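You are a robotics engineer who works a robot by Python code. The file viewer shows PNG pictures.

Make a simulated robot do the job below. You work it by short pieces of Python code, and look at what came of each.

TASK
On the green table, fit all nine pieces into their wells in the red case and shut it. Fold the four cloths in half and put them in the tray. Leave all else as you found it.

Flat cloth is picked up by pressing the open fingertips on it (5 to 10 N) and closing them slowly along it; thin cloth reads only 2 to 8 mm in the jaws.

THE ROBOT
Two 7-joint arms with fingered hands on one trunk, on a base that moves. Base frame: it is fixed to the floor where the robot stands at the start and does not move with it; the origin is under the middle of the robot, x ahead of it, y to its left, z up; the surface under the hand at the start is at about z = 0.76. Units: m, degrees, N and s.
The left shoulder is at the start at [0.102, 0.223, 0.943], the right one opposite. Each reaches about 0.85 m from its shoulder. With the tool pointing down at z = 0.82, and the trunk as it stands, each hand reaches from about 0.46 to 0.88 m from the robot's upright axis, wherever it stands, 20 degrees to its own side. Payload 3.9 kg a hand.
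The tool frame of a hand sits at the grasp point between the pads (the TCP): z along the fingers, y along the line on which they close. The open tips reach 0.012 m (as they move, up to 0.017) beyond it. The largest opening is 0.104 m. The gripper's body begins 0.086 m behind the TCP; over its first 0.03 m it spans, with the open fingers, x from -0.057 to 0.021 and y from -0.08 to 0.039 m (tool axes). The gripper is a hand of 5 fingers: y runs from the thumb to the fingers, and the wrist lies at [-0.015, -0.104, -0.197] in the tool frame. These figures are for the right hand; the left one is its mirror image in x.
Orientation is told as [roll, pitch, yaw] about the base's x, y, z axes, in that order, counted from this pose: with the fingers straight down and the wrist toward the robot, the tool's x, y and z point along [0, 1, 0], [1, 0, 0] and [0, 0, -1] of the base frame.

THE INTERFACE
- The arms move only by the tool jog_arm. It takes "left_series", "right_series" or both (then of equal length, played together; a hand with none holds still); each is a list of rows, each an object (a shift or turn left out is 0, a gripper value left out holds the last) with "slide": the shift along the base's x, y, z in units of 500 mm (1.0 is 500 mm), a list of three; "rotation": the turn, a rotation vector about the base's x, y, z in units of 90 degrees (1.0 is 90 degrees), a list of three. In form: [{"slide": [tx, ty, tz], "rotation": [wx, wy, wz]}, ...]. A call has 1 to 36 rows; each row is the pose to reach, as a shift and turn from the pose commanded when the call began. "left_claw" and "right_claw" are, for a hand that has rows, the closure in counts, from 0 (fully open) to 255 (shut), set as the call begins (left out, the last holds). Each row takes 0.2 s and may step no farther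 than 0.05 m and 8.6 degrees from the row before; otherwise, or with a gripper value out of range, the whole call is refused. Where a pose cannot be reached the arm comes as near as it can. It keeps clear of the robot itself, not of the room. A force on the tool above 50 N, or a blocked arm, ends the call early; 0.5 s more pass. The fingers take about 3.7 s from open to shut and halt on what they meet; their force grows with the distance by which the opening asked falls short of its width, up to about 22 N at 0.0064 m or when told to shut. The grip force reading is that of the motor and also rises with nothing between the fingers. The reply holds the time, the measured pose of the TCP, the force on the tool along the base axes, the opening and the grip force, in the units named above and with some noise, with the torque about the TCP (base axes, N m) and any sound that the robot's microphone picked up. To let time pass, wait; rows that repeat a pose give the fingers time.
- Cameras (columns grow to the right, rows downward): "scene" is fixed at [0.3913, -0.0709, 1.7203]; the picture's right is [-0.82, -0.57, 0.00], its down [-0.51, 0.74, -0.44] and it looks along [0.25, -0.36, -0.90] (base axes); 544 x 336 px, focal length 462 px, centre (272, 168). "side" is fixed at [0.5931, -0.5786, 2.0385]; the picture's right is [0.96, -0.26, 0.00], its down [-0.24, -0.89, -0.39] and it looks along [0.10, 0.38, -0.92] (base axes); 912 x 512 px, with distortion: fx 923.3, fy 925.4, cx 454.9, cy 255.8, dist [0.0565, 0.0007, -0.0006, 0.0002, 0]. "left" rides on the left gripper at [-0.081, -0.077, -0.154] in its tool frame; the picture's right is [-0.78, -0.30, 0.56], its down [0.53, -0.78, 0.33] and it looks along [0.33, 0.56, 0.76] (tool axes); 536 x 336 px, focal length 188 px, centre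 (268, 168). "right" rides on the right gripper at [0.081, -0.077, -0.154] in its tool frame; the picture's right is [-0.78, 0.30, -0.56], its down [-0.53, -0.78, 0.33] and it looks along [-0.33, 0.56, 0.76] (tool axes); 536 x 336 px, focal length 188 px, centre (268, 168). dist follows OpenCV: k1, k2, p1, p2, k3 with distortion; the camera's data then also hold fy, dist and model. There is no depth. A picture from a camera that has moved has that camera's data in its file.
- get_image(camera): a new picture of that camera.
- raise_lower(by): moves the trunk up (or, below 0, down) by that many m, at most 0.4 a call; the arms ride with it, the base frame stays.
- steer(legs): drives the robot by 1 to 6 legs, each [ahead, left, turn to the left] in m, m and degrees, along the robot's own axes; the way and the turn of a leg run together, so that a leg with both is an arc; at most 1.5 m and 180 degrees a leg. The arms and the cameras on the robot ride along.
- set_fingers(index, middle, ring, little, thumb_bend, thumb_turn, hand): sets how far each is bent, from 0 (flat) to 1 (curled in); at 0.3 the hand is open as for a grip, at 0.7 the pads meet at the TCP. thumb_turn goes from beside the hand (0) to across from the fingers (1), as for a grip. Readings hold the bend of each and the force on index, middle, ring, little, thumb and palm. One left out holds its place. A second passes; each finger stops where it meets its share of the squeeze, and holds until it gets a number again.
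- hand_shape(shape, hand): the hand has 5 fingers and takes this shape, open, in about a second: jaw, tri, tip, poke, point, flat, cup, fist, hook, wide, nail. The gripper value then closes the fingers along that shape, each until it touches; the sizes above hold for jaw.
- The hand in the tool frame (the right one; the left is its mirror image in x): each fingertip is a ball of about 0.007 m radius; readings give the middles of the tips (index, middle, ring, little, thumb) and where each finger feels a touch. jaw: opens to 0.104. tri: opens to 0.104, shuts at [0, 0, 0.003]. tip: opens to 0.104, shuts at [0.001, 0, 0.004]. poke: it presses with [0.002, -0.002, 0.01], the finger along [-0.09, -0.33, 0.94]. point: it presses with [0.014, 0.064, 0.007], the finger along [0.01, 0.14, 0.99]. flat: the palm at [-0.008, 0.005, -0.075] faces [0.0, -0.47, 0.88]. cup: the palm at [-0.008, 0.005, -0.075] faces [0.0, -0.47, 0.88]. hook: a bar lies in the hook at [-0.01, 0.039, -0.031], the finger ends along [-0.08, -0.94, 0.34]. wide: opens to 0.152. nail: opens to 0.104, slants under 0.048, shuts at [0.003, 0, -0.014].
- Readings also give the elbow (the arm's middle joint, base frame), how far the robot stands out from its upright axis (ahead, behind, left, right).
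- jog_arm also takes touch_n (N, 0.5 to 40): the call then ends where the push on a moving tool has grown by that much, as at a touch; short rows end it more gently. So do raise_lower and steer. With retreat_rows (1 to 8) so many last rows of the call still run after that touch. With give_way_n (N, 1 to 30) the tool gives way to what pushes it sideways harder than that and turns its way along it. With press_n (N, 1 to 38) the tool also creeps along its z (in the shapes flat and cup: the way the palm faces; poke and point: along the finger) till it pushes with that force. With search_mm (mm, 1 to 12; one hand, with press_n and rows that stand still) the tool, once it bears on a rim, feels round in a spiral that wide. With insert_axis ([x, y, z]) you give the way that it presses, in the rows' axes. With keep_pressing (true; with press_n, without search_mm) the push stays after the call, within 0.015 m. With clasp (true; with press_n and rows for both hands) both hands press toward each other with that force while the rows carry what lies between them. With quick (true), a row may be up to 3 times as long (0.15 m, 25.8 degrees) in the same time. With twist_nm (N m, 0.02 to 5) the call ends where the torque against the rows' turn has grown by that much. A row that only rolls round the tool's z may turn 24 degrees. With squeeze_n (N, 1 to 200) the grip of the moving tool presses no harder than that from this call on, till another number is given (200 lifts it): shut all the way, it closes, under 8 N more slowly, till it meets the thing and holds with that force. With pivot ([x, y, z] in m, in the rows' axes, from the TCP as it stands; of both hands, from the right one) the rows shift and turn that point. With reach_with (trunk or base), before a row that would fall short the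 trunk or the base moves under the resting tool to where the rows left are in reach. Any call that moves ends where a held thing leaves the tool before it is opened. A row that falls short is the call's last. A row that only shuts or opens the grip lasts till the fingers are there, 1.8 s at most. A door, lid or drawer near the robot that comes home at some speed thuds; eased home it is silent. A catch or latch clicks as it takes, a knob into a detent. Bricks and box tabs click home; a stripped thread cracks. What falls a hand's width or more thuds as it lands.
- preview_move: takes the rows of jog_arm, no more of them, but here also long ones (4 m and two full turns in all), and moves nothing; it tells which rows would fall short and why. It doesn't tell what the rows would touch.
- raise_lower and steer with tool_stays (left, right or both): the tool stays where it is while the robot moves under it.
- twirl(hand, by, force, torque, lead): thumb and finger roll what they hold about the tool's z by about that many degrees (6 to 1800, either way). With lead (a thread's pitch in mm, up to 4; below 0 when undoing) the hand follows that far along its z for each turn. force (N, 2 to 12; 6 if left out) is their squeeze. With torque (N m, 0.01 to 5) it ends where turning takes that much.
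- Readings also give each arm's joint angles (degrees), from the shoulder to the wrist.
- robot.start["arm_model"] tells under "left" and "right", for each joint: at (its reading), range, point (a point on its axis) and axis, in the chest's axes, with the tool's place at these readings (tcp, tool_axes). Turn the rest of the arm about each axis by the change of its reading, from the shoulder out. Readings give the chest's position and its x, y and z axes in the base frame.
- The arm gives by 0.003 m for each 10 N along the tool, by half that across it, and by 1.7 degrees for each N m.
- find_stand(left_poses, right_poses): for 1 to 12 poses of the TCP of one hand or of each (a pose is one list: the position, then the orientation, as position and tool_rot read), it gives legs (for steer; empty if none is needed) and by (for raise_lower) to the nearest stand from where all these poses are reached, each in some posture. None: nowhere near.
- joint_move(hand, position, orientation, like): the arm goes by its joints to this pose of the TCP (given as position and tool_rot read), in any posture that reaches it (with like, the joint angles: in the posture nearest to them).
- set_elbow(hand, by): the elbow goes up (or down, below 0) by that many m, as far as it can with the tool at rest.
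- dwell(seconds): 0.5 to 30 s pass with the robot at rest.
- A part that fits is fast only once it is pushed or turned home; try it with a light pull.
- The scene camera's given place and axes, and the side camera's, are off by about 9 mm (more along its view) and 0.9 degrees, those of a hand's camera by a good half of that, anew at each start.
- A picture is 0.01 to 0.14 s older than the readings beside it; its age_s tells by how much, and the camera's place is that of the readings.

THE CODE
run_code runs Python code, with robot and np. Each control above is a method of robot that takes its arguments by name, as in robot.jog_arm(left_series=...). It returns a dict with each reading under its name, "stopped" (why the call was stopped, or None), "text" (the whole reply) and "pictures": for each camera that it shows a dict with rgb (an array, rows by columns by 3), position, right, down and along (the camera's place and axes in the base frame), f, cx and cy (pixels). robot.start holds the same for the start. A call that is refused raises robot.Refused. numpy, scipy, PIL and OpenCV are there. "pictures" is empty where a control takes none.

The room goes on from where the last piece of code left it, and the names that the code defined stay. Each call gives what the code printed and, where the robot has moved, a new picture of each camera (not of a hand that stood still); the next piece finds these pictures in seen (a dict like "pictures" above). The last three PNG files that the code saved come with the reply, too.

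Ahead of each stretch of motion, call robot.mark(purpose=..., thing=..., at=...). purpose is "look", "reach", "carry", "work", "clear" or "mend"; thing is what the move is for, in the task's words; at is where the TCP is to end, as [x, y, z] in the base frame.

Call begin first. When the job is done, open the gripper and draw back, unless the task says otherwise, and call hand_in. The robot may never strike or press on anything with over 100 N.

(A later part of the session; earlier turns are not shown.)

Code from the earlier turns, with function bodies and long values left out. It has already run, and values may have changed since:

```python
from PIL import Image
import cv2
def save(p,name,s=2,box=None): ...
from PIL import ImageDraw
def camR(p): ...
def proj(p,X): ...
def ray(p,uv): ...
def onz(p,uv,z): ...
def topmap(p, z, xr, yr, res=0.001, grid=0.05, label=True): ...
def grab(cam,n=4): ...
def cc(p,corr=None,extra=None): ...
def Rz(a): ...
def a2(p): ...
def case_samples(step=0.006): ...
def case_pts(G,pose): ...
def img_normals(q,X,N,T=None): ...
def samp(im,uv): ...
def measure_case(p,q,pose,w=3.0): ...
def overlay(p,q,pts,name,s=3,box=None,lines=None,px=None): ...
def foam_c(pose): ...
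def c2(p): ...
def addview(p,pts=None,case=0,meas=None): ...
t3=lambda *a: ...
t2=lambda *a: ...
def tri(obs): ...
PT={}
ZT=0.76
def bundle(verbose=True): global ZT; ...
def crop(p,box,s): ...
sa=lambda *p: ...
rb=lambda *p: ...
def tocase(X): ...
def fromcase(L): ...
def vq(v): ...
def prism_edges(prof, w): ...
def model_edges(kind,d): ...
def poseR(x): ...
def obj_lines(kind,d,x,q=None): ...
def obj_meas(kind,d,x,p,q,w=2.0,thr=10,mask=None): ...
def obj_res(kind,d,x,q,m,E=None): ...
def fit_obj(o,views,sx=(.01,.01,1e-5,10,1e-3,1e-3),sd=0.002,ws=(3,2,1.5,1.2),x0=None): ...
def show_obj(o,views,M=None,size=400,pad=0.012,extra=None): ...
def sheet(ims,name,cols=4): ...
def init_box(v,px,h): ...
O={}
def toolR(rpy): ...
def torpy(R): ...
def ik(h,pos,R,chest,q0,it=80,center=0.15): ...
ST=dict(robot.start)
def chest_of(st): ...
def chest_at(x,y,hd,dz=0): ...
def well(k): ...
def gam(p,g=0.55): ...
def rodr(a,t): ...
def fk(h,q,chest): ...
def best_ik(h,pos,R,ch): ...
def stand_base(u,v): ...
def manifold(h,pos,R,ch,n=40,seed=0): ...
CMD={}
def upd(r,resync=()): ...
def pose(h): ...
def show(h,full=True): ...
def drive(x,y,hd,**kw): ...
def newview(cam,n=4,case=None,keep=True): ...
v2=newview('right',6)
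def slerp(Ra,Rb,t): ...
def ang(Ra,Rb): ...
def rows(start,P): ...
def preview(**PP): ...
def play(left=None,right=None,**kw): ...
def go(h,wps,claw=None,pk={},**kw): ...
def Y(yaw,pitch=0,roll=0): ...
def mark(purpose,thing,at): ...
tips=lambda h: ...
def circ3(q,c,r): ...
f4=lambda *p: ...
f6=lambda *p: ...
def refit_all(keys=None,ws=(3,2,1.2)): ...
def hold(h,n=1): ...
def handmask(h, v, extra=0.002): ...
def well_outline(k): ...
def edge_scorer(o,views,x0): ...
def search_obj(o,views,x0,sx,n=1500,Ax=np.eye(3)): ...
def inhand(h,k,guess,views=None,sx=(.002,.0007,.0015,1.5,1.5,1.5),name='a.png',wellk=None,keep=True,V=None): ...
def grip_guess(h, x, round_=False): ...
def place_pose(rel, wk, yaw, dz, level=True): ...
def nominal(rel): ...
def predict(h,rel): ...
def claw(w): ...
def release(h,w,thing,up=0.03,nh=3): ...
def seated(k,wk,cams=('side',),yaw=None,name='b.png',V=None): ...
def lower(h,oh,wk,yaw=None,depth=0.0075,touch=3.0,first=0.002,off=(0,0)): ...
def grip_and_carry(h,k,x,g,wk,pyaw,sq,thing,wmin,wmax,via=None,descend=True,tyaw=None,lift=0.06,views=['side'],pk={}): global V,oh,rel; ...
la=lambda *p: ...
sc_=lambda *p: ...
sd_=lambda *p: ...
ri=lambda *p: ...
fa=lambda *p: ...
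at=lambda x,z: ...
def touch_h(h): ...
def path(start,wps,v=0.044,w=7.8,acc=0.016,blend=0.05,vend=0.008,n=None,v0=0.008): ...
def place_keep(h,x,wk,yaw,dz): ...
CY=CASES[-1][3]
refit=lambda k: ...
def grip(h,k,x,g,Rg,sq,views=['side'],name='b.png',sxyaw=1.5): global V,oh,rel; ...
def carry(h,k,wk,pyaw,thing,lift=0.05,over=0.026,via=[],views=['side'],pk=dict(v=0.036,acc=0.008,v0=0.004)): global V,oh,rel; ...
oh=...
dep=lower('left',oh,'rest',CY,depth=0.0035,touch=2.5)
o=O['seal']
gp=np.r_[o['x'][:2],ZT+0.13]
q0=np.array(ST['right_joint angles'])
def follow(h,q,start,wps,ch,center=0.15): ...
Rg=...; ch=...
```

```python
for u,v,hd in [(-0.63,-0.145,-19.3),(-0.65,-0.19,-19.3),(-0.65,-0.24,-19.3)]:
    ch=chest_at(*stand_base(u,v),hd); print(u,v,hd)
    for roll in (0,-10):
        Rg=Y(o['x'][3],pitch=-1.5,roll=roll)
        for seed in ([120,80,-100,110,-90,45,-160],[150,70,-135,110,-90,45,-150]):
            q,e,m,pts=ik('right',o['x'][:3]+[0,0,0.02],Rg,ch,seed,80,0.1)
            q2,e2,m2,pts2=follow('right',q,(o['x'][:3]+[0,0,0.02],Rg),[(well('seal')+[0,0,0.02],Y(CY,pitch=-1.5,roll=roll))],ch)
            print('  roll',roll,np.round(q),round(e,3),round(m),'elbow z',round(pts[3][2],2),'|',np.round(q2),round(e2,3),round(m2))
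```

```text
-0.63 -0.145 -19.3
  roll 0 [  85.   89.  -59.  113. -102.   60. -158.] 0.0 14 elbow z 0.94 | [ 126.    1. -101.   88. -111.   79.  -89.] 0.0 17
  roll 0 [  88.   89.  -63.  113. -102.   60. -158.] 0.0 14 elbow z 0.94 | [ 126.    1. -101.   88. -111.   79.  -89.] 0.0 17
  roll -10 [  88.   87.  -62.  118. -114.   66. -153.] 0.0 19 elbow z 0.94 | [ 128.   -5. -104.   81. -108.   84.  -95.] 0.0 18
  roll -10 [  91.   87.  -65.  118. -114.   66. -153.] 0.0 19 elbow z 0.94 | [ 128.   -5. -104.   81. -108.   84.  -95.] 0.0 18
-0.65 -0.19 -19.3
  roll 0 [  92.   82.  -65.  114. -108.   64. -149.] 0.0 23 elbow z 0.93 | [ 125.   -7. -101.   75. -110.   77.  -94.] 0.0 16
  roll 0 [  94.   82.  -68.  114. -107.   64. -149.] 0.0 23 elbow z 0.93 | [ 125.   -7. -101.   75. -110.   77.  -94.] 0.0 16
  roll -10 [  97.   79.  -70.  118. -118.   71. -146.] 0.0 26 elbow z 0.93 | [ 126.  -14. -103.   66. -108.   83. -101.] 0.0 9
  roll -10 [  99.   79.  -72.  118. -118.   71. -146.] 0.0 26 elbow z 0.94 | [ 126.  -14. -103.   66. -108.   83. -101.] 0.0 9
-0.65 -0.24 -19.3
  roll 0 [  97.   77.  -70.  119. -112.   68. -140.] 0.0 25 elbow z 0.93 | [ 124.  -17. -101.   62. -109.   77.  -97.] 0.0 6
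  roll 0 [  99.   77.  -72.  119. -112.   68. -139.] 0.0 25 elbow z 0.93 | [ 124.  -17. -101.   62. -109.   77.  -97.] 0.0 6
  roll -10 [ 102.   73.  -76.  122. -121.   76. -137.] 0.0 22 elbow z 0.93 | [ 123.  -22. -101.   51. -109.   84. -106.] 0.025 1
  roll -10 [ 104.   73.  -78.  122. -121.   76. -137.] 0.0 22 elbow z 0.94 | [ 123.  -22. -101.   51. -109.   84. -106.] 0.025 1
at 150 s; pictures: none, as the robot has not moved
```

```python
x,y=stand_base(-0.632,-0.148)
mark('reach','green piece',np.r_[o['x'][:2],ZT+0.02])
r=drive(x,y,-19.3); print(r['stopped'],ST['robot x, y, heading'],np.round(tocase(np.r_[ST['robot x, y, heading'][:2],0]),3)); show('right'); show('left',False)
vr=newview('right',4)
ch=chest_of(ST); Rg=Y(o['x'][3],pitch=-1.5); gp=np.r_[o['x'][:2],ZT+0.075]
q0=np.array(ST['right_joint angles'])
q1,e,m,pts=ik('right',gp,Rg,ch,[100,89,-75,113,-102,60,-158],60,center=0.1); print(np.round(q1),e,m,np.round(tocase(pts[3]),3))
for t in np.linspace(0,1,9):
    p,R,pts,_=fk('right',q0+(q1-q0)*t,ch); print('  ',np.round(tocase(p),2),'elbow',np.round(tocase(pts[3]),2),'wrist',np.round(tocase(pts[5]),2),'z',np.round(R[:,2],2))
preview(right=path(CMD['right'],[(gp,Rg)]))
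save(gam(vr['p'],0.7),'a.png',3)
```

```text
None [0.0044, -0.1946, -19.1] [-0.632 -0.15  -0.78 ]
right t=151.8 stop=None pos=[0.2282, -0.5985, 1.0921] rot=[0.1, 0.1, -19.4] F=[0.1, 0.1, 0.4] T=[0.0, 0.04, -0.01] w=0.1036 gf=0.1
   q=[30.4, 117.7, 48.0, 112.2, -59.4, 97.2, -138.7] ff=[0.0, 0.0, 0.0, 0.0, 0.0, 0.1]
   tips=[[0.0052, 0.058, 0.0026], [-0.0115, 0.0592, 0.0043], [-0.0277, 0.0588, 0.0001], [-0.0428, 0.057, -0.0192], [0.0, -0.0595, 0.0022]]
left t=151.8 stop=None pos=[0.5635, -0.0651, 0.8895] rot=[0.2, 0.0, -30.4] F=[0.1, 0.4, 0.1] T=[-0.04, 0.01, -0.05] w=0.0425 gf=0.1
right case pts 179 [-1.1 -0.9  1.5  0.4 -0.  -0.5]
[  92.   85.  -56.  110.  -99.   70. -159.] 2.0320406950131893e-16 12.736536244467999 [-0.489 -0.697  0.163]
   [-0.29 -0.46  0.31] elbow [-0.55 -0.65  0.33] wrist [-0.39 -0.47  0.51] z [ 0.  0. -1.]
   [-0.27 -0.5   0.3 ] elbow [-0.56 -0.67  0.3 ] wrist [-0.38 -0.51  0.49] z [ 0.05  0.04 -1.  ]
   [-0.25 -0.53  0.27] elbow [-0.57 -0.68  0.28] wrist [-0.36 -0.55  0.46] z [ 0.08  0.07 -0.99]
   [-0.23 -0.56  0.24] elbow [-0.57 -0.69  0.25] wrist [-0.34 -0.59  0.43] z [ 0.1   0.09 -0.99]
   [-0.2  -0.58  0.2 ] elbow [-0.56 -0.69  0.23] wrist [-0.32 -0.61  0.39] z [ 0.11  0.1  -0.99]
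   [-0.18 -0.59  0.17] elbow [-0.55 -0.7   0.2 ] wrist [-0.3  -0.62  0.35] z [ 0.1   0.1  -0.99]
   [-0.16 -0.59  0.13] elbow [-0.53 -0.7   0.18] wrist [-0.27 -0.62  0.32] z [ 0.08  0.09 -0.99]
   [-0.13 -0.59  0.09] elbow [-0.51 -0.7   0.17] wrist [-0.24 -0.61  0.28] z [ 0.05  0.05 -1.  ]
   [-0.11 -0.57  0.06] elbow [-0.49 -0.7   0.16] wrist [-0.22 -0.59  0.25] z [ 0.03 -0.01 -1.  ]
every row is in reach
right fingertips at the last pose, as now bent (base frame): [[0.415, -0.774, 0.835], [0.412, -0.791, 0.834], [0.407, -0.807, 0.838], [0.401, -0.821, 0.857], [0.301, -0.749, 0.833]]
at 152 s; pictures: scene, right, left, side, a.png
```

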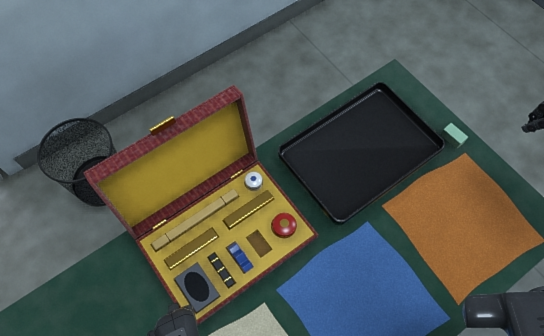

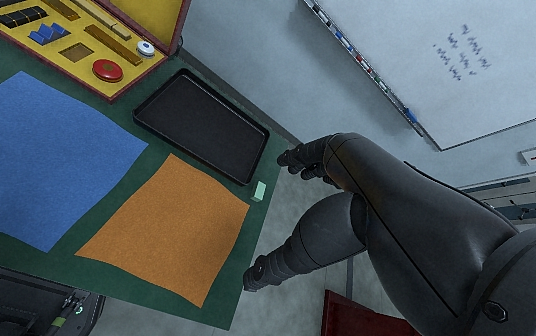

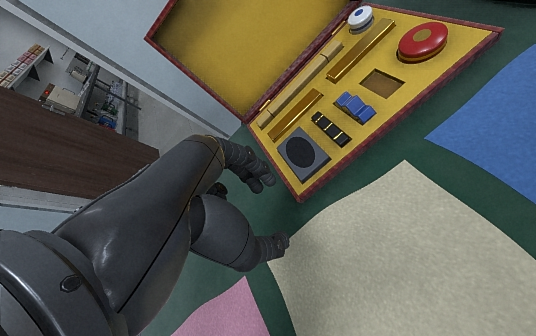

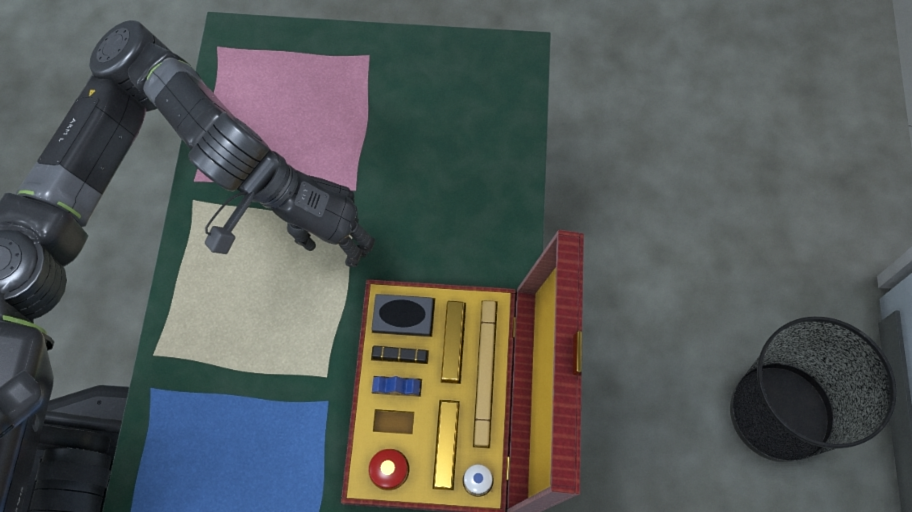

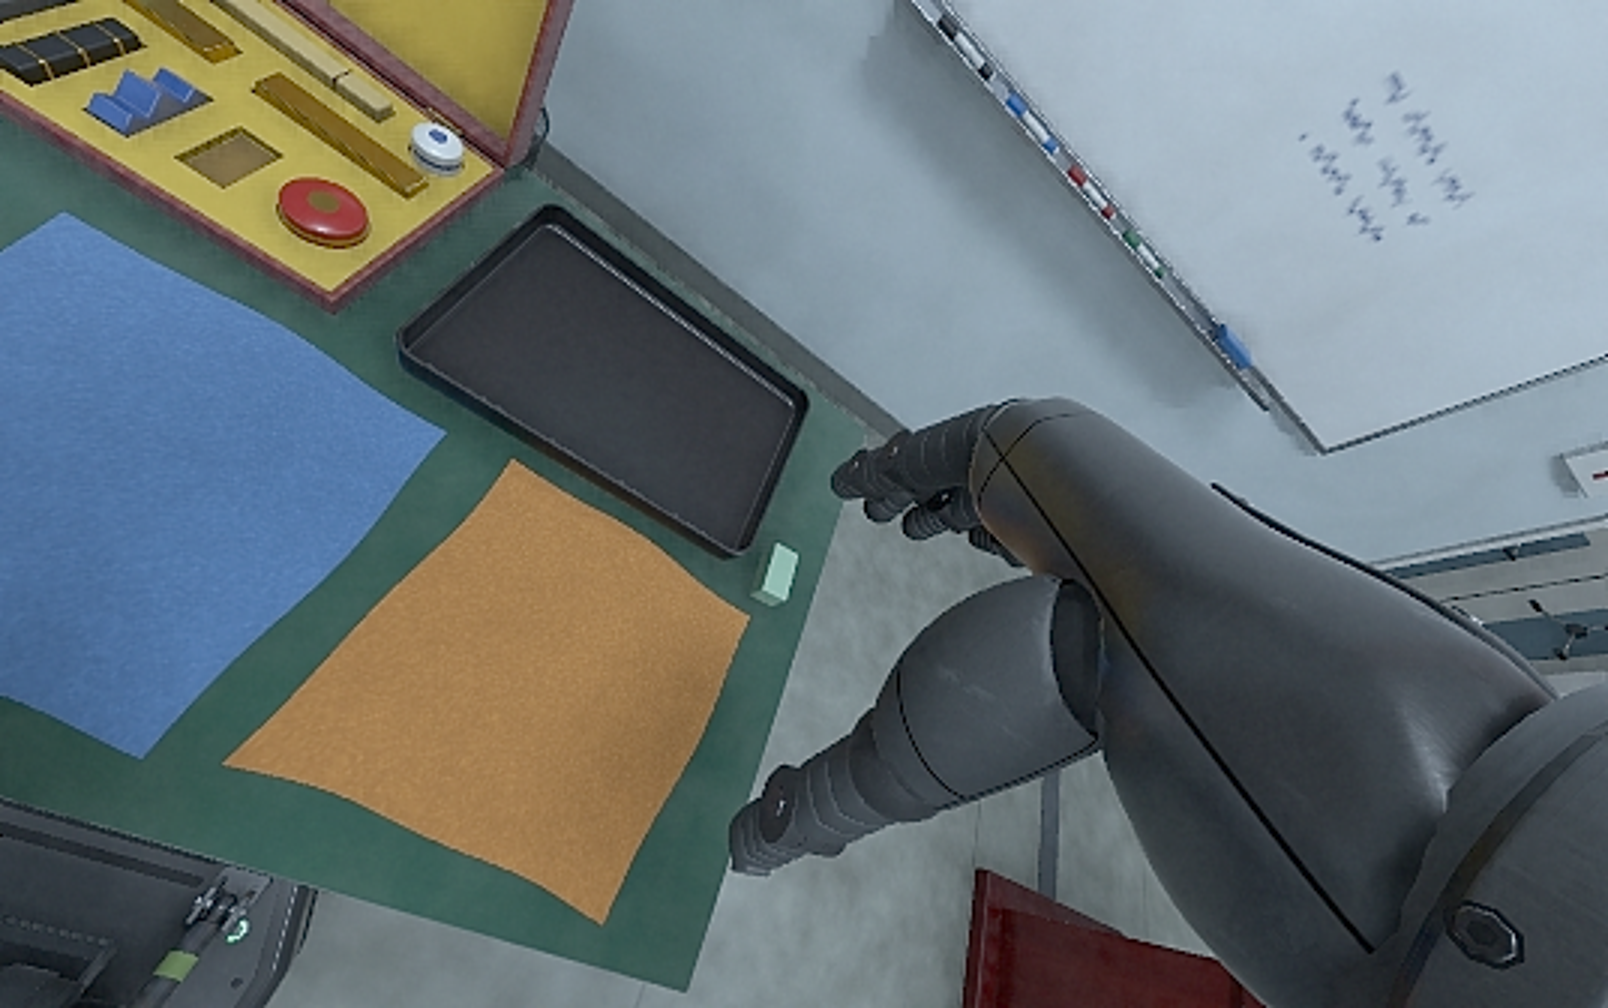

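```python
save(gam(v2['p'],0.6),'a.png',8,(310,250,430,336)); save(gam(vr['p'],0.6),'b.png',8,(300,250,430,336))
X=tri([(vq(v2),np.array([339,279.])),(vq(vr),np.array([976,869])/3)]); print(X,tocase(X),proj(vq(v2),X),proj(vq(vr),X))
SC0=newview('scene',8); SD0=newview('side',8); vl=newview('left',6,keep=False)
def casemap(v,z,ur,vr_,res=0.001,grid=0.05):
    us=np.arange(ur[1],ur[0],-res)-res/2; vs_=np.arange(vr_[1],vr_[0],-res)-res/2
    U,Vv=np.meshgrid(us,vs_,indexing='ij'); X=fromcase(np.stack([U,Vv,np.zeros_like(U)],-1)); X[...,2]=z
    q=vq(v); uv=proj(q,X)-0.5; uv[((X-q['position'])@q['along'])<0.02]=-100
    im=Image.fromarray(cv2.remap(v['p']['rgb'],uv[...,0].astype(np.float32),uv[...,1].astype(np.float32),cv2.INTER_CUBIC)); 
    if grid:
        d=ImageDraw.Draw(im,'RGBA')
        for x in np.arange(np.ceil(ur[0]/grid)*grid,ur[1],grid):
            a=(ur[1]-x)/res; d.line([(0,a),(im.width,a)],fill=(255,255,255,50)); d.text((2,a),'%.2f'%x,fill=(255,255,0))
        for y in np.arange(np.ceil(vr_[0]/grid)*grid,vr_[1],grid):
            a=(vr_[1]-y)/res; d.line([(a,0),(a,im.height)],fill=(255,255,255,50)); d.text((a+2,2),'%.2f'%y,fill=(255,255,0))
    return im
casemap(dict(SC0,p=gam(SC0['p'],0.7)),ZT+0.002,(-0.45,0.17),(-0.65,0.05),0.0005).save('c.png')
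```

```text
[-0.04888401 -1.82078639  0.0514691 ] [-0.14493234 -1.70193298 -0.72824153] [339.00112167 278.903172  ] [325.32481807 289.7726065 ]
left case pts 255 [-0.7  0.5  0.6  0.4  1.5 -1. ]
at 152 s; pictures: a.png, b.png, c.png
```

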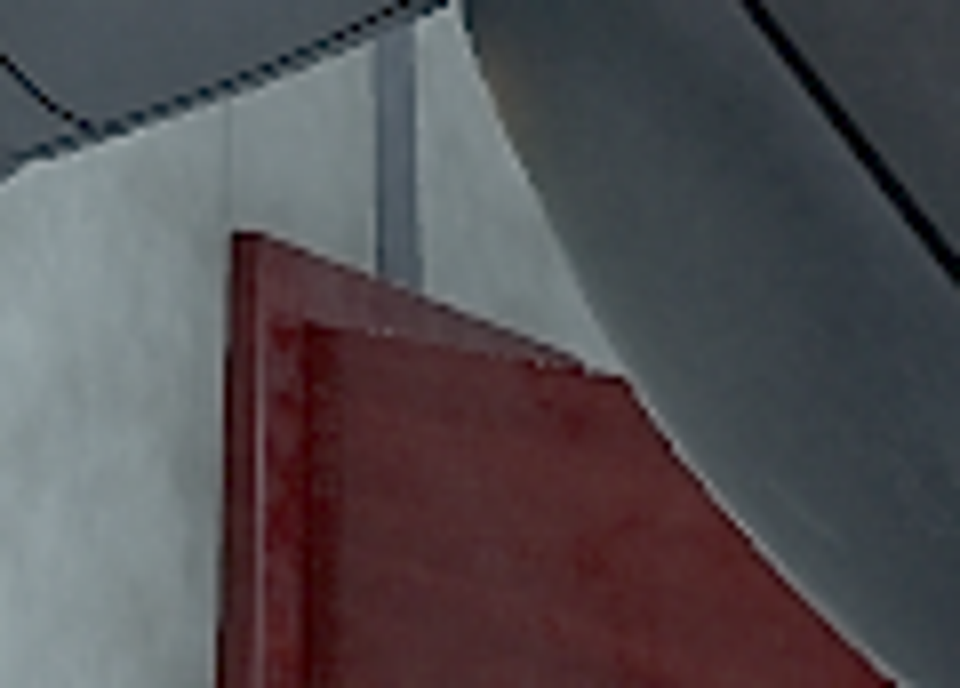

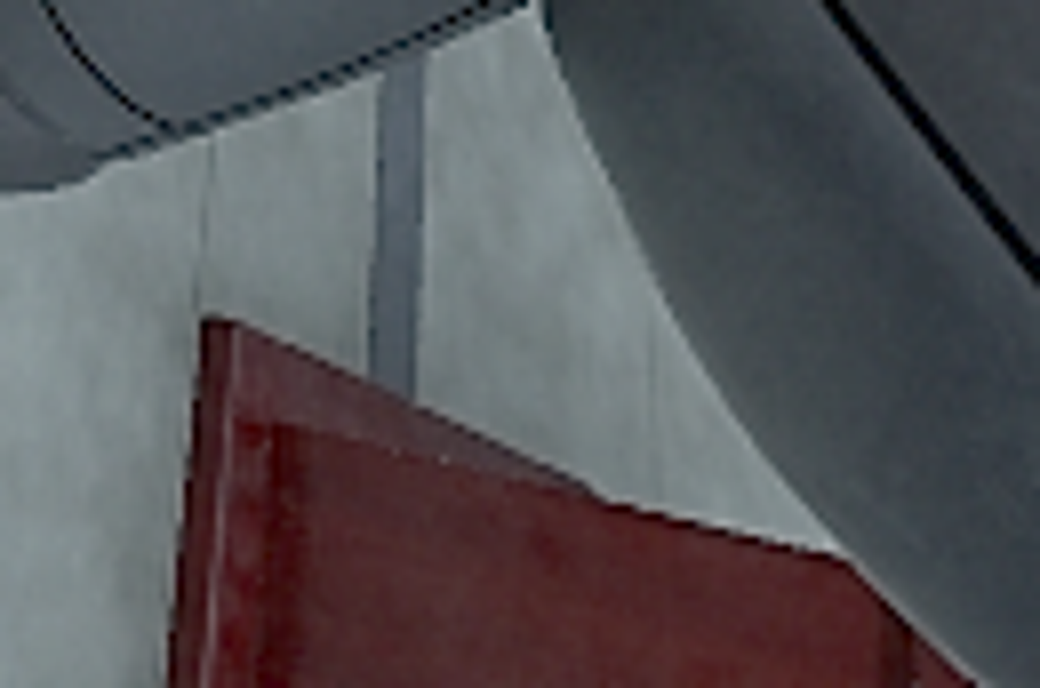

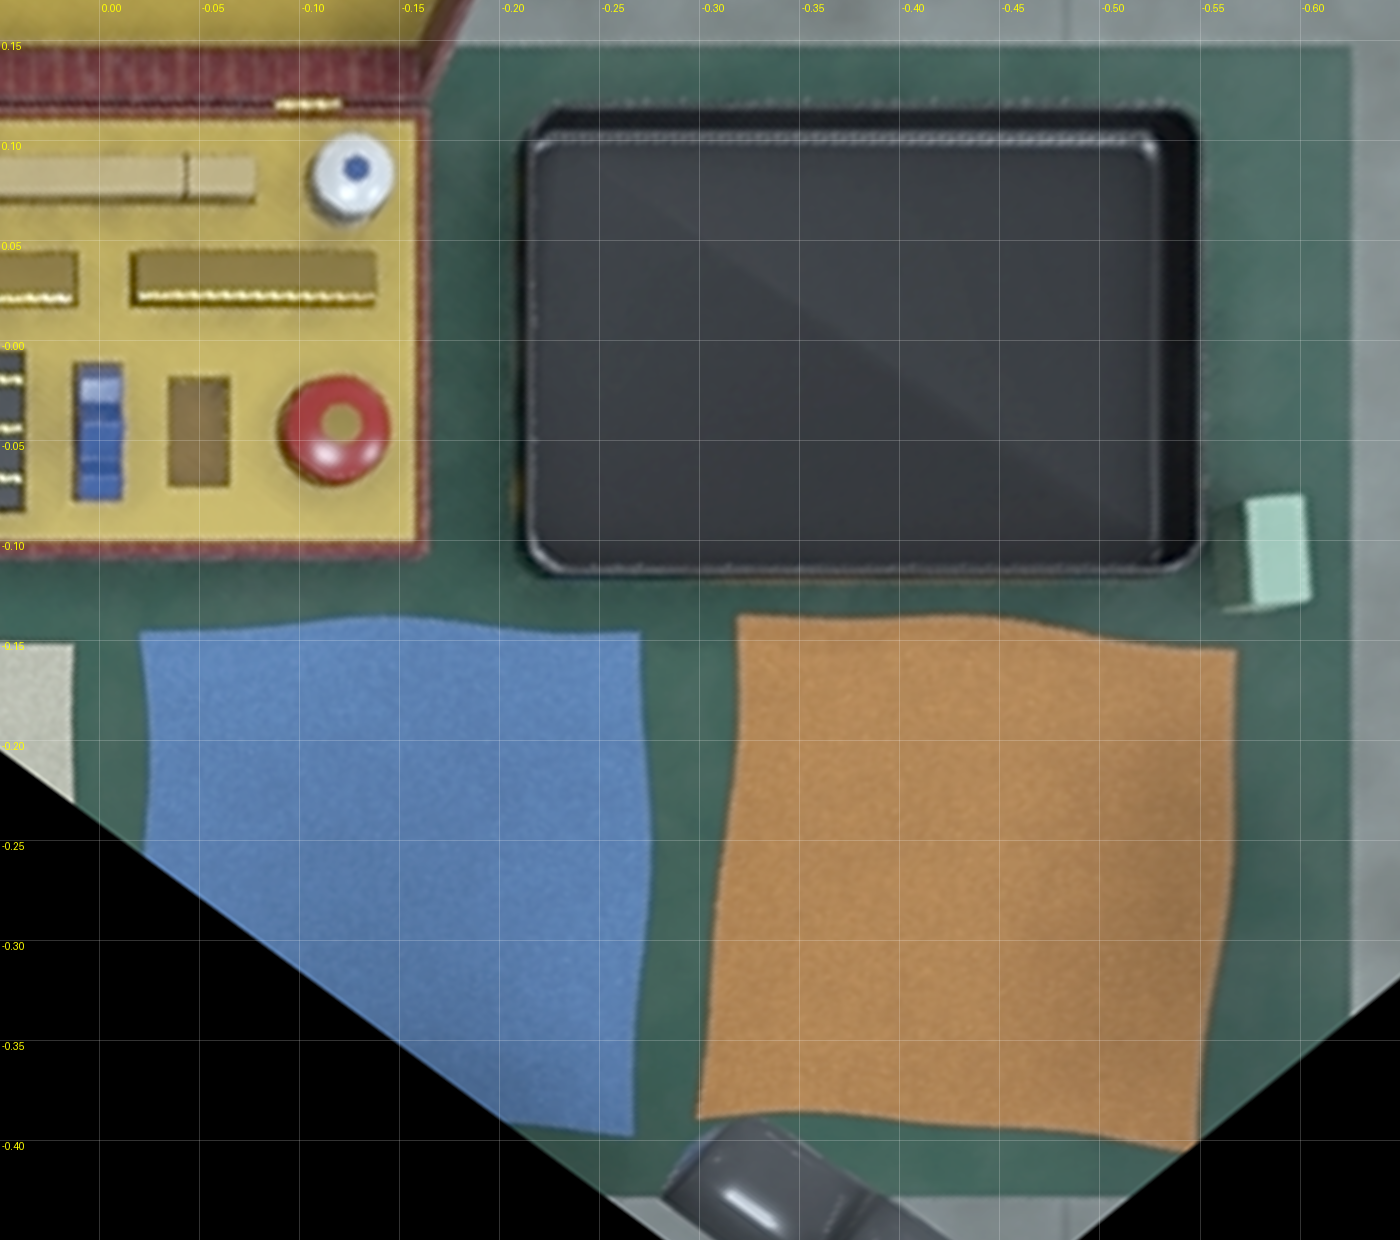

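```python
upd(robot.hand_shape(shape='tri',hand='right'))
gp=np.r_[o['x'][:2],ZT+0.08]
r=upd(robot.joint_move(hand='right',position=[float(a) for a in gp],orientation=[0,-1.5,float(o['x'][3])],like=[98,84,-66,111,-101,67,-158]),('right',)); print(r['stopped']); show('right')
vr2=newview('right',6); vr2['mask']=handmask('right',vr2)
overlay(gam(vr2['p'],0.75),vq(vr2),[PT['oFR']],'a.png',4,(100,60,360,336),obj_lines('box',o['d'],o['x'],vq(vr2))+[circ3(vq(vr2),c,0.007) for c in tips('right')[[0,1,4]]])
```

```text
None
right t=156.9 stop=None pos=[0.3584, -0.7654, 0.8416] rot=[0.1, -1.5, -15.1] F=[0.0, 0.0, 0.2] T=[0.0, 0.0, -0.01] w=0.1021 gf=0.0
   q=[96.6, 85.5, -60.3, 109.9, -98.1, 70.7, -159.0] ff=[0.0, 0.0, 0.0, 0.0, 0.0, 0.1]
   tips=[[0.0092, 0.0588, 0.0032], [-0.0089, 0.0597, 0.0036], [-0.0247, -0.0073, -0.0545], [-0.0366, -0.0083, -0.0628], [0.0007, -0.06, 0.002]]
right case pts 0 [0. 0. 0. 0. 0. 0.]
at 157 s; pictures: scene, right, side, a.png
```

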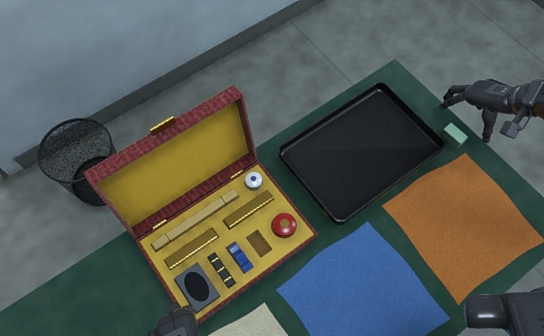

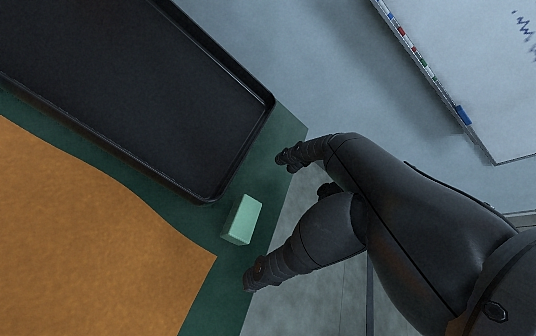

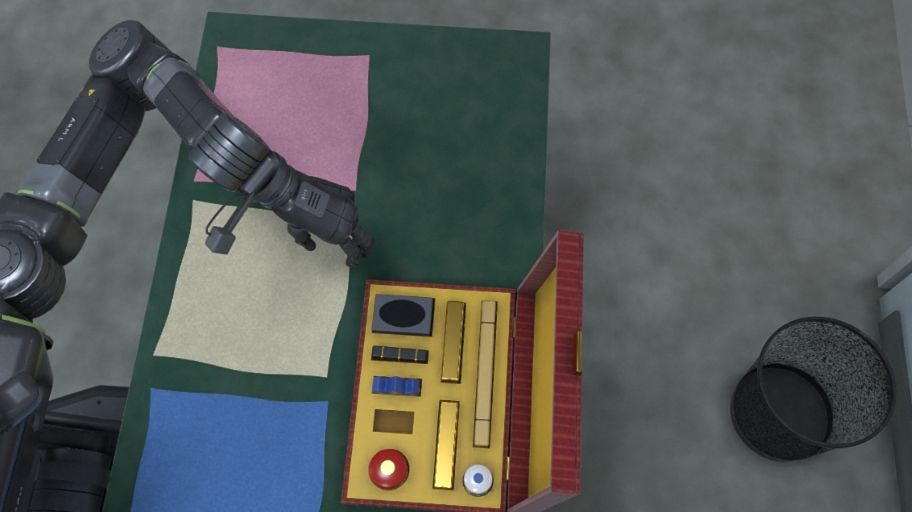

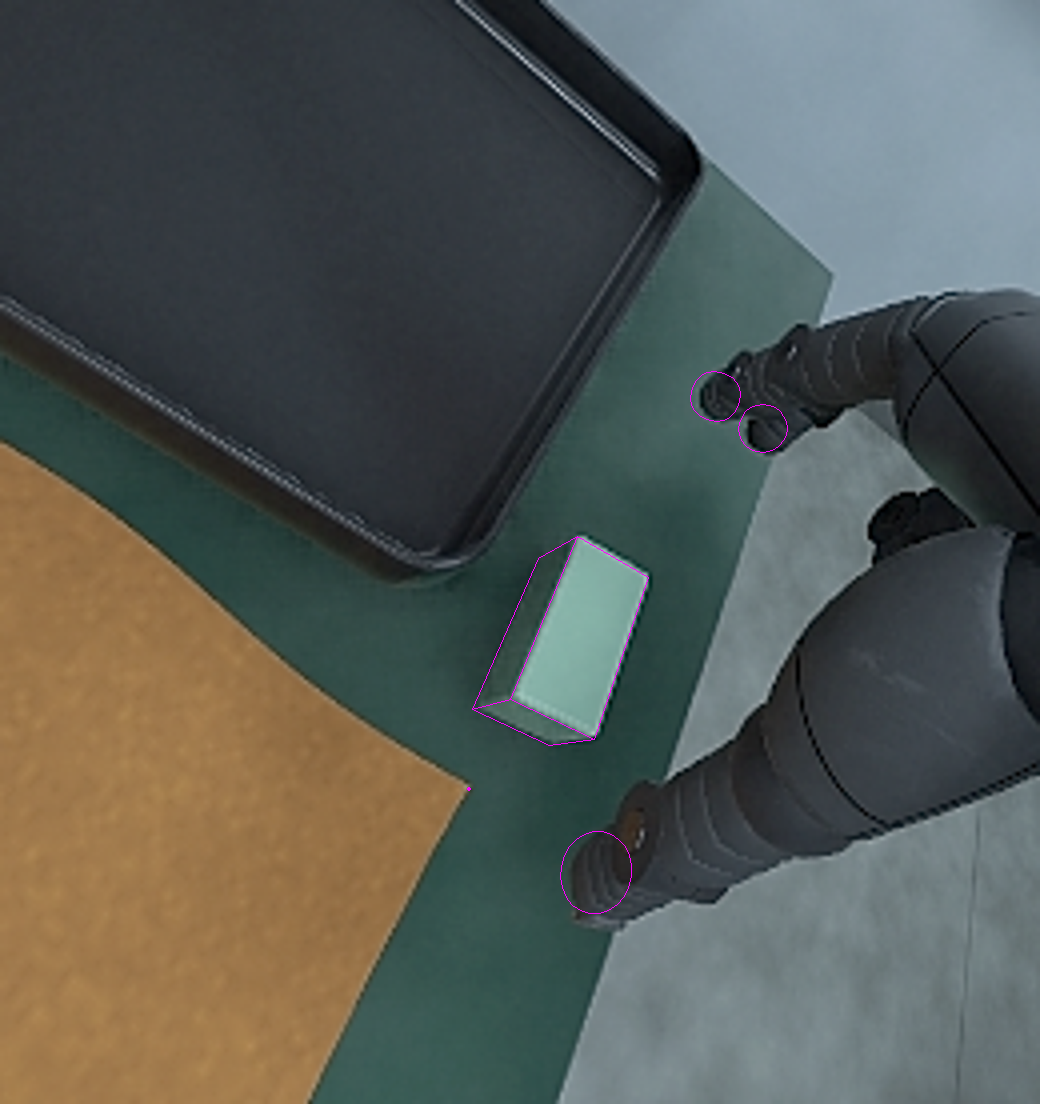

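```python
oh,rel,V=inhand('right','seal',o['x'],V=[vr2,dict(newview('scene',4))],sx=(.0015,.0015,.0003,.7,.1,.1))
g=np.r_[oh['x'][:2],ZT+0.020]; Rg=Y(oh['x'][3],pitch=-1.5)
mark('reach','green piece',g)
go('right',[(g,Rg)],claw=claw(0.070),pk=dict(v=0.014,acc=0.008,vend=0.004)); show('right')
play(right=hold('right',1),right_claw=255,squeeze_n=9); show('right'); print(touch_h('right'),ST['right_touch'])
x=oh['x'].copy(); x[2]=ZT; x[4:]=0
oh,rel,V=inhand('right','seal',grip_guess('right',x),['scene'],sx=(.0012,.001,.0004,1.5,.3,.3),name='b.png')
th=[t for t in touch_h('right') if t is not None]
if len(th)==3 and 0.045<ST['right_grip_width']<0.055: carry('right','seal','seal',CY,'green piece',lift=0.07,over=0.04,views=['side'])
```

```text
guess [  0.3581  -0.7651   0.7617 -14.9682  -0.      -0.    ] 
x     [  0.3589  -0.766    0.7616 -14.9347  -0.7164  -0.5685] rel [-0.0006 -0.0015  0.08  ] n [81, 35] rms [0.12, 0.23]
TEXT: ["right joints allow a turn about the tool's z of: [340.0, -10.0]"]
right t=158.5 stop=None pos=[0.3587, -0.7661, 0.7815] rot=[0.1, -1.4, -15.1] F=[0.1, 0.1, 0.4] T=[-0.01, 0.04, -0.01] w=0.0707 gf=0.0
   q=[89.4, 87.6, -64.5, 111.8, -102.5, 60.1, -157.0] ff=[0.1, 0.0, 0.0, 0.0, 0.0, 0.1]
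   tips=[[0.0092, 0.0417, 0.0038], [-0.0085, 0.0421, 0.0037], [-0.0247, -0.0073, -0.0545], [-0.0368, -0.0078, -0.0626], [0.0005, -0.0435, 0.0029]]
TEXT: ["right joints allow a turn about the tool's z of: [340.0, -10.0]"]
right t=160.4 stop=None pos=[0.3581, -0.7661, 0.7817] rot=[0.1, -1.4, -15.1] F=[0.2, 0.2, 0.5] T=[-0.02, 0.06, -0.01] w=0.0470 gf=8.9
   q=[89.4, 87.8, -64.5, 111.9, -102.4, 60.0, -157.1] ff=[4.1, 4.6, 0.0, 0.0, 8.7, 0.0]
   tips=[[0.0082, 0.0299, 0.0041], [-0.0075, 0.0288, 0.0041], [-0.0252, -0.0068, -0.0608], [-0.0363, -0.008, -0.0653], [0.0001, -0.0333, 0.0033]]
[np.float64(16.8), np.float64(15.7), None, None, np.float64(16.5)] [[0.0089, 0.025, 0.0038], [-0.0073, 0.0241, 0.0049], None, None, [0.0, -0.0273, 0.0029]]
right case pts 0 [0. 0. 0. 0. 0. 0.]
guess [  0.3568  -0.7654   0.7616 -15.1      0.       0.    ] 
x     [  0.3566  -0.7657   0.7614 -15.8595  -1.4837  -0.6781] rel [-0.     -0.002   0.0202] n [63, 24] rms [0.16, 0.31]
every row is in reach
right fingertips at the last pose, as now bent (base frame): [[0.621, -0.292, 0.807], [0.614, -0.307, 0.807], [0.573, -0.312, 0.871], [0.569, -0.322, 0.876], [0.558, -0.28, 0.806]]
TEXT: ["right joints allow a turn about the tool's z of: [60.0, -60.0]"]
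right t=165.7 stop=None pos=[0.5894, -0.2902, 0.8108] rot=[-0.2, -1.5, -18.4] F=[0.1, -0.1, -0.9] T=[0.01, 0.01, 0.0] w=0.0470 gf=8.9
   q=[109.7, 1.0, -80.3, 86.1, -128.2, 94.2, -100.6] ff=[4.1, 4.5, 0.0, 0.1, 8.7, 0.1]
   tips=[[0.0082, 0.0299, 0.0041], [-0.0075, 0.0288, 0.0041], [-0.0254, -0.0054, -0.0649], [-0.037, -0.006, -0.0707], [0.0001, -0.0333, 0.0033]]
right case pts 162 [-0.9  1.   1.   1.9  1.3 -0.4]
guess [  0.588   -0.2898   0.7905 -19.1633  -1.7823  -0.7821] 
x     [  0.5882  -0.2898   0.7891 -18.7915  -0.7952  -0.6382] rel [ 0.     -0.0018  0.0216] n [60, 6] rms [0.16, 0.14]
at 166 s; pictures: scene, right, side, b.png, a.png
```

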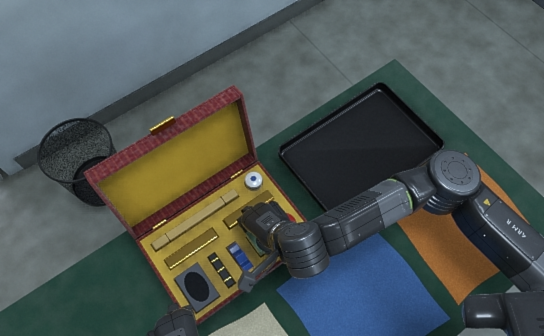

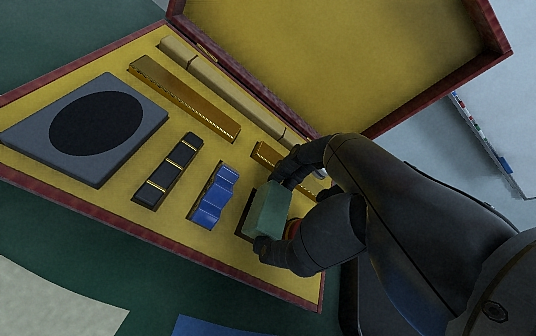

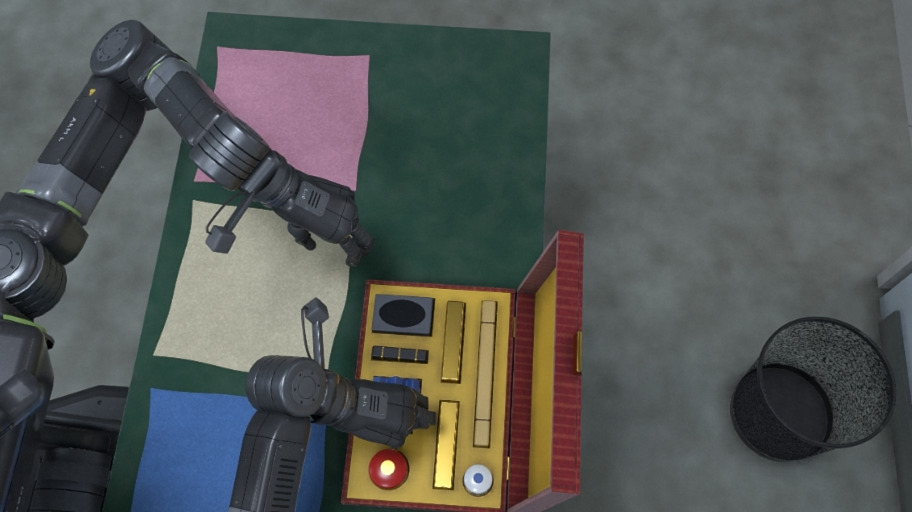

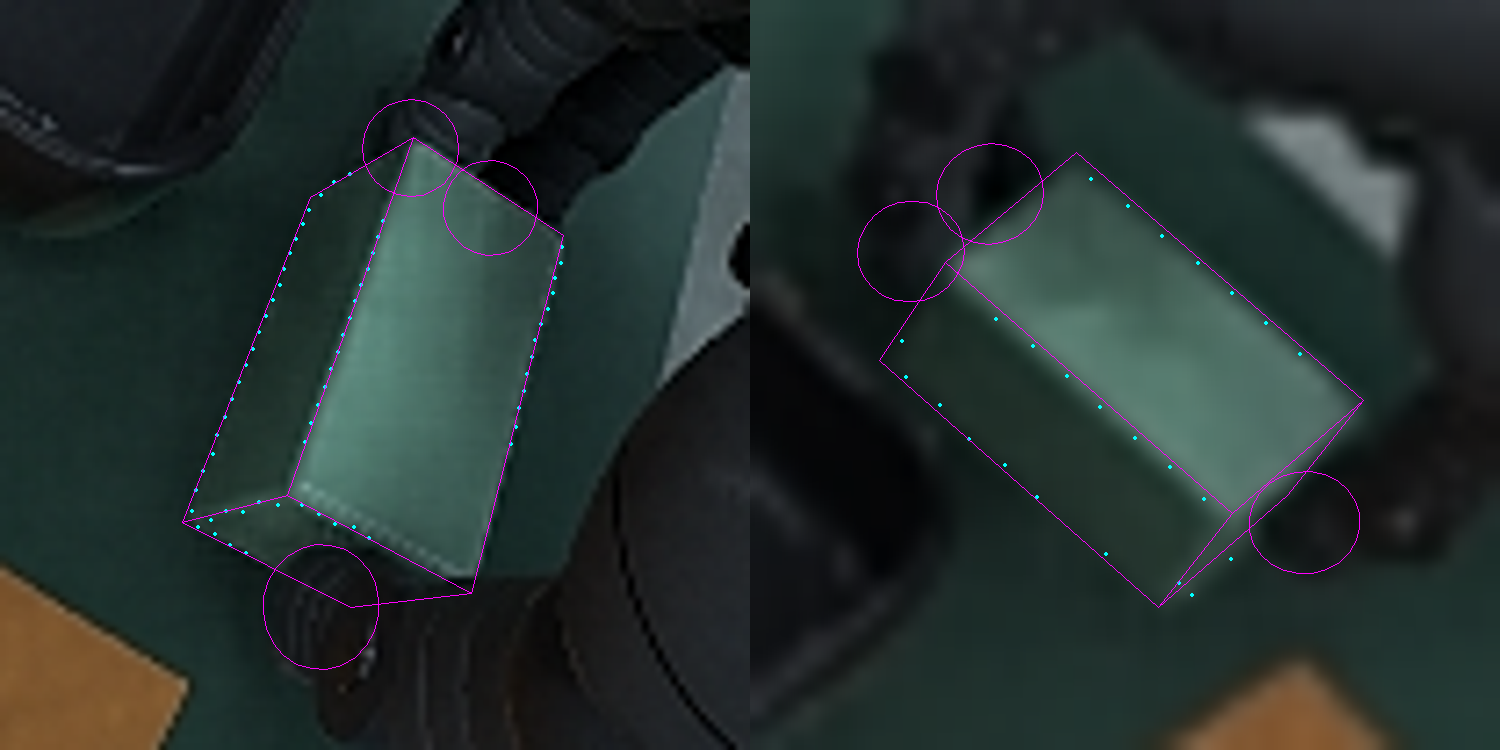

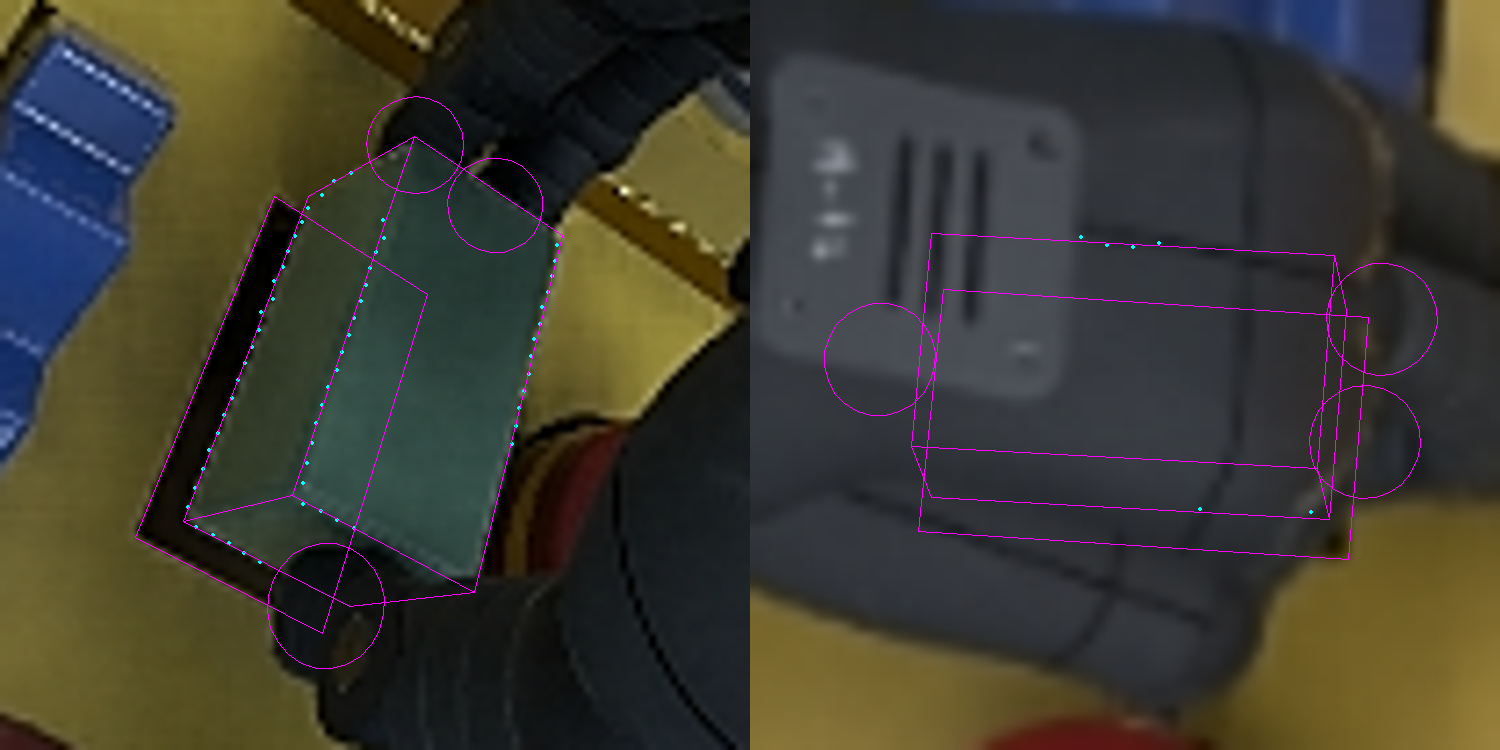

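```python
dep=lower('right',oh,'seal',CY,depth=0.0082,touch=2.5)
if dep<-0.0055:
    release('right',0.058,'green piece',up=0.045)
    vchk=newview('right',6,keep=True)
    pk_=fromcase([-0.14,-0.30,0.10]); mark('clear','green piece',pk_)
    wps=[(pk_,Y(CY+10))]
    r=preview(right=path(CMD['right'],wps))
    go('right',wps,claw=claw(0.045)); show('right')
    VV=[newview(c,6,keep=False) for c in ('side','scene','left')]
    ims=[]
    for k,wk,yw in [('stone','stone',CY),('ink','ink',CY),('rest','rest',CY),('seal','seal',CY),('paste','paste',CY),('pwA','pw1',CY+90),('pwB','pw2',CY+90),('brush','brush',CY+90),('drop','drop',CY)]:
        seated(k,wk,yaw=yw,name=None,V=VV)
    save(gam(VV[2]['p'],0.8),'a.png',5,(230,0,520,215)); save(gam(vchk['p'],0.7),'b.png',4,(0,20,370,336)); save(VV[0]['p'],'c.png',5,(335,270,530,512))
```

```text
offset mm [-0.1  0.5  9.4] dyaw -0.52
TEXT: ["right joints allow a turn about the tool's z of: [60.0, -60.0]"]
right t=167.6 stop=None pos=[0.5891, -0.2913, 0.7931] rot=[-0.2, -1.5, -19.0] F=[0.1, 0.1, -0.7] T=[0.0, 0.03, 0.0] w=0.0470 gf=8.5
   q=[108.3, 1.2, -81.8, 86.6, -129.4, 93.3, -99.2] ff=[4.1, 4.6, 0.1, 0.0, 8.7, 0.0]
   tips=[[0.0082, 0.0299, 0.0041], [-0.0075, 0.0288, 0.0041], [-0.0254, -0.0054, -0.0649], [-0.037, -0.006, -0.0707], [0.0001, -0.0333, 0.0033]]
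piece bottom rel foam mm -8.3
TEXT: ["right joints allow a turn about the tool's z of: [60.0, -60.0]"]
right case pts 178 [-0.9  1.1  0.8  2.1  1.9  0. ]
every row is in reach
right fingertips at the last pose, as now bent (base frame): [[0.456, -0.496, 0.876], [0.453, -0.513, 0.876], [0.408, -0.523, 0.935], [0.405, -0.533, 0.942], [0.383, -0.493, 0.877]]
TEXT: ["right joints allow a turn about the tool's z of: [290.0, -40.0]"]
right t=172.4 stop=None pos=[0.4191, -0.4995, 0.8807] rot=[0.1, 0.0, -9.3] F=[0.2, 0.2, 0.3] T=[-0.03, 0.04, -0.02] w=0.0444 gf=0.1
   q=[113.8, 49.5, -66.6, 126.1, -105.4, 94.4, -116.8] ff=[0.0, 0.0, 0.1, 0.0, 0.0, 0.0]
   tips=[[0.0092, 0.0295, 0.0036], [-0.0088, 0.0298, 0.0044], [-0.0247, -0.0068, -0.0547], [-0.0368, -0.0079, -0.0611], [-0.0001, -0.0306, 0.0024]]
left case pts 248 [-0.5  0.2  0.8  0.3  1.6 -0.9]
stone rel well mm [-1.8 -1.5 -6.7] angles [0.1 0.8 0.1]
ink rel well mm [-0.6  0.6 -7.5] angles [-1.3  0.3  0.1]
rest rel well mm [-0.4 -0.6 -8.1] angles [ 0.4  1.4 -0.3]
seal rel well mm [-0.7 -0.6 -9.1] angles [-0.5 -1.  -0.3]
paste rel well mm [-0.6 -0.8 -7.8] angles [ 0.   0.1 -0.2]
pwA rel well mm [-1.8  0.4 -7.1] angles [-0.2 -0.5  0. ]
pwB rel well mm [ 0.3  0.1 -7.3] angles [-0.  -0.5 -0.2]
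brush rel well mm [-0.4 -0.7 -7.7] angles [ 0.1 -0.5 -0.1]
drop rel well mm [ 0.2 -0.7 -6.1] angles [-0.  -0.2 -0.5]
at 172 s; pictures: scene, right, side, a.png, b.png, c.png
```

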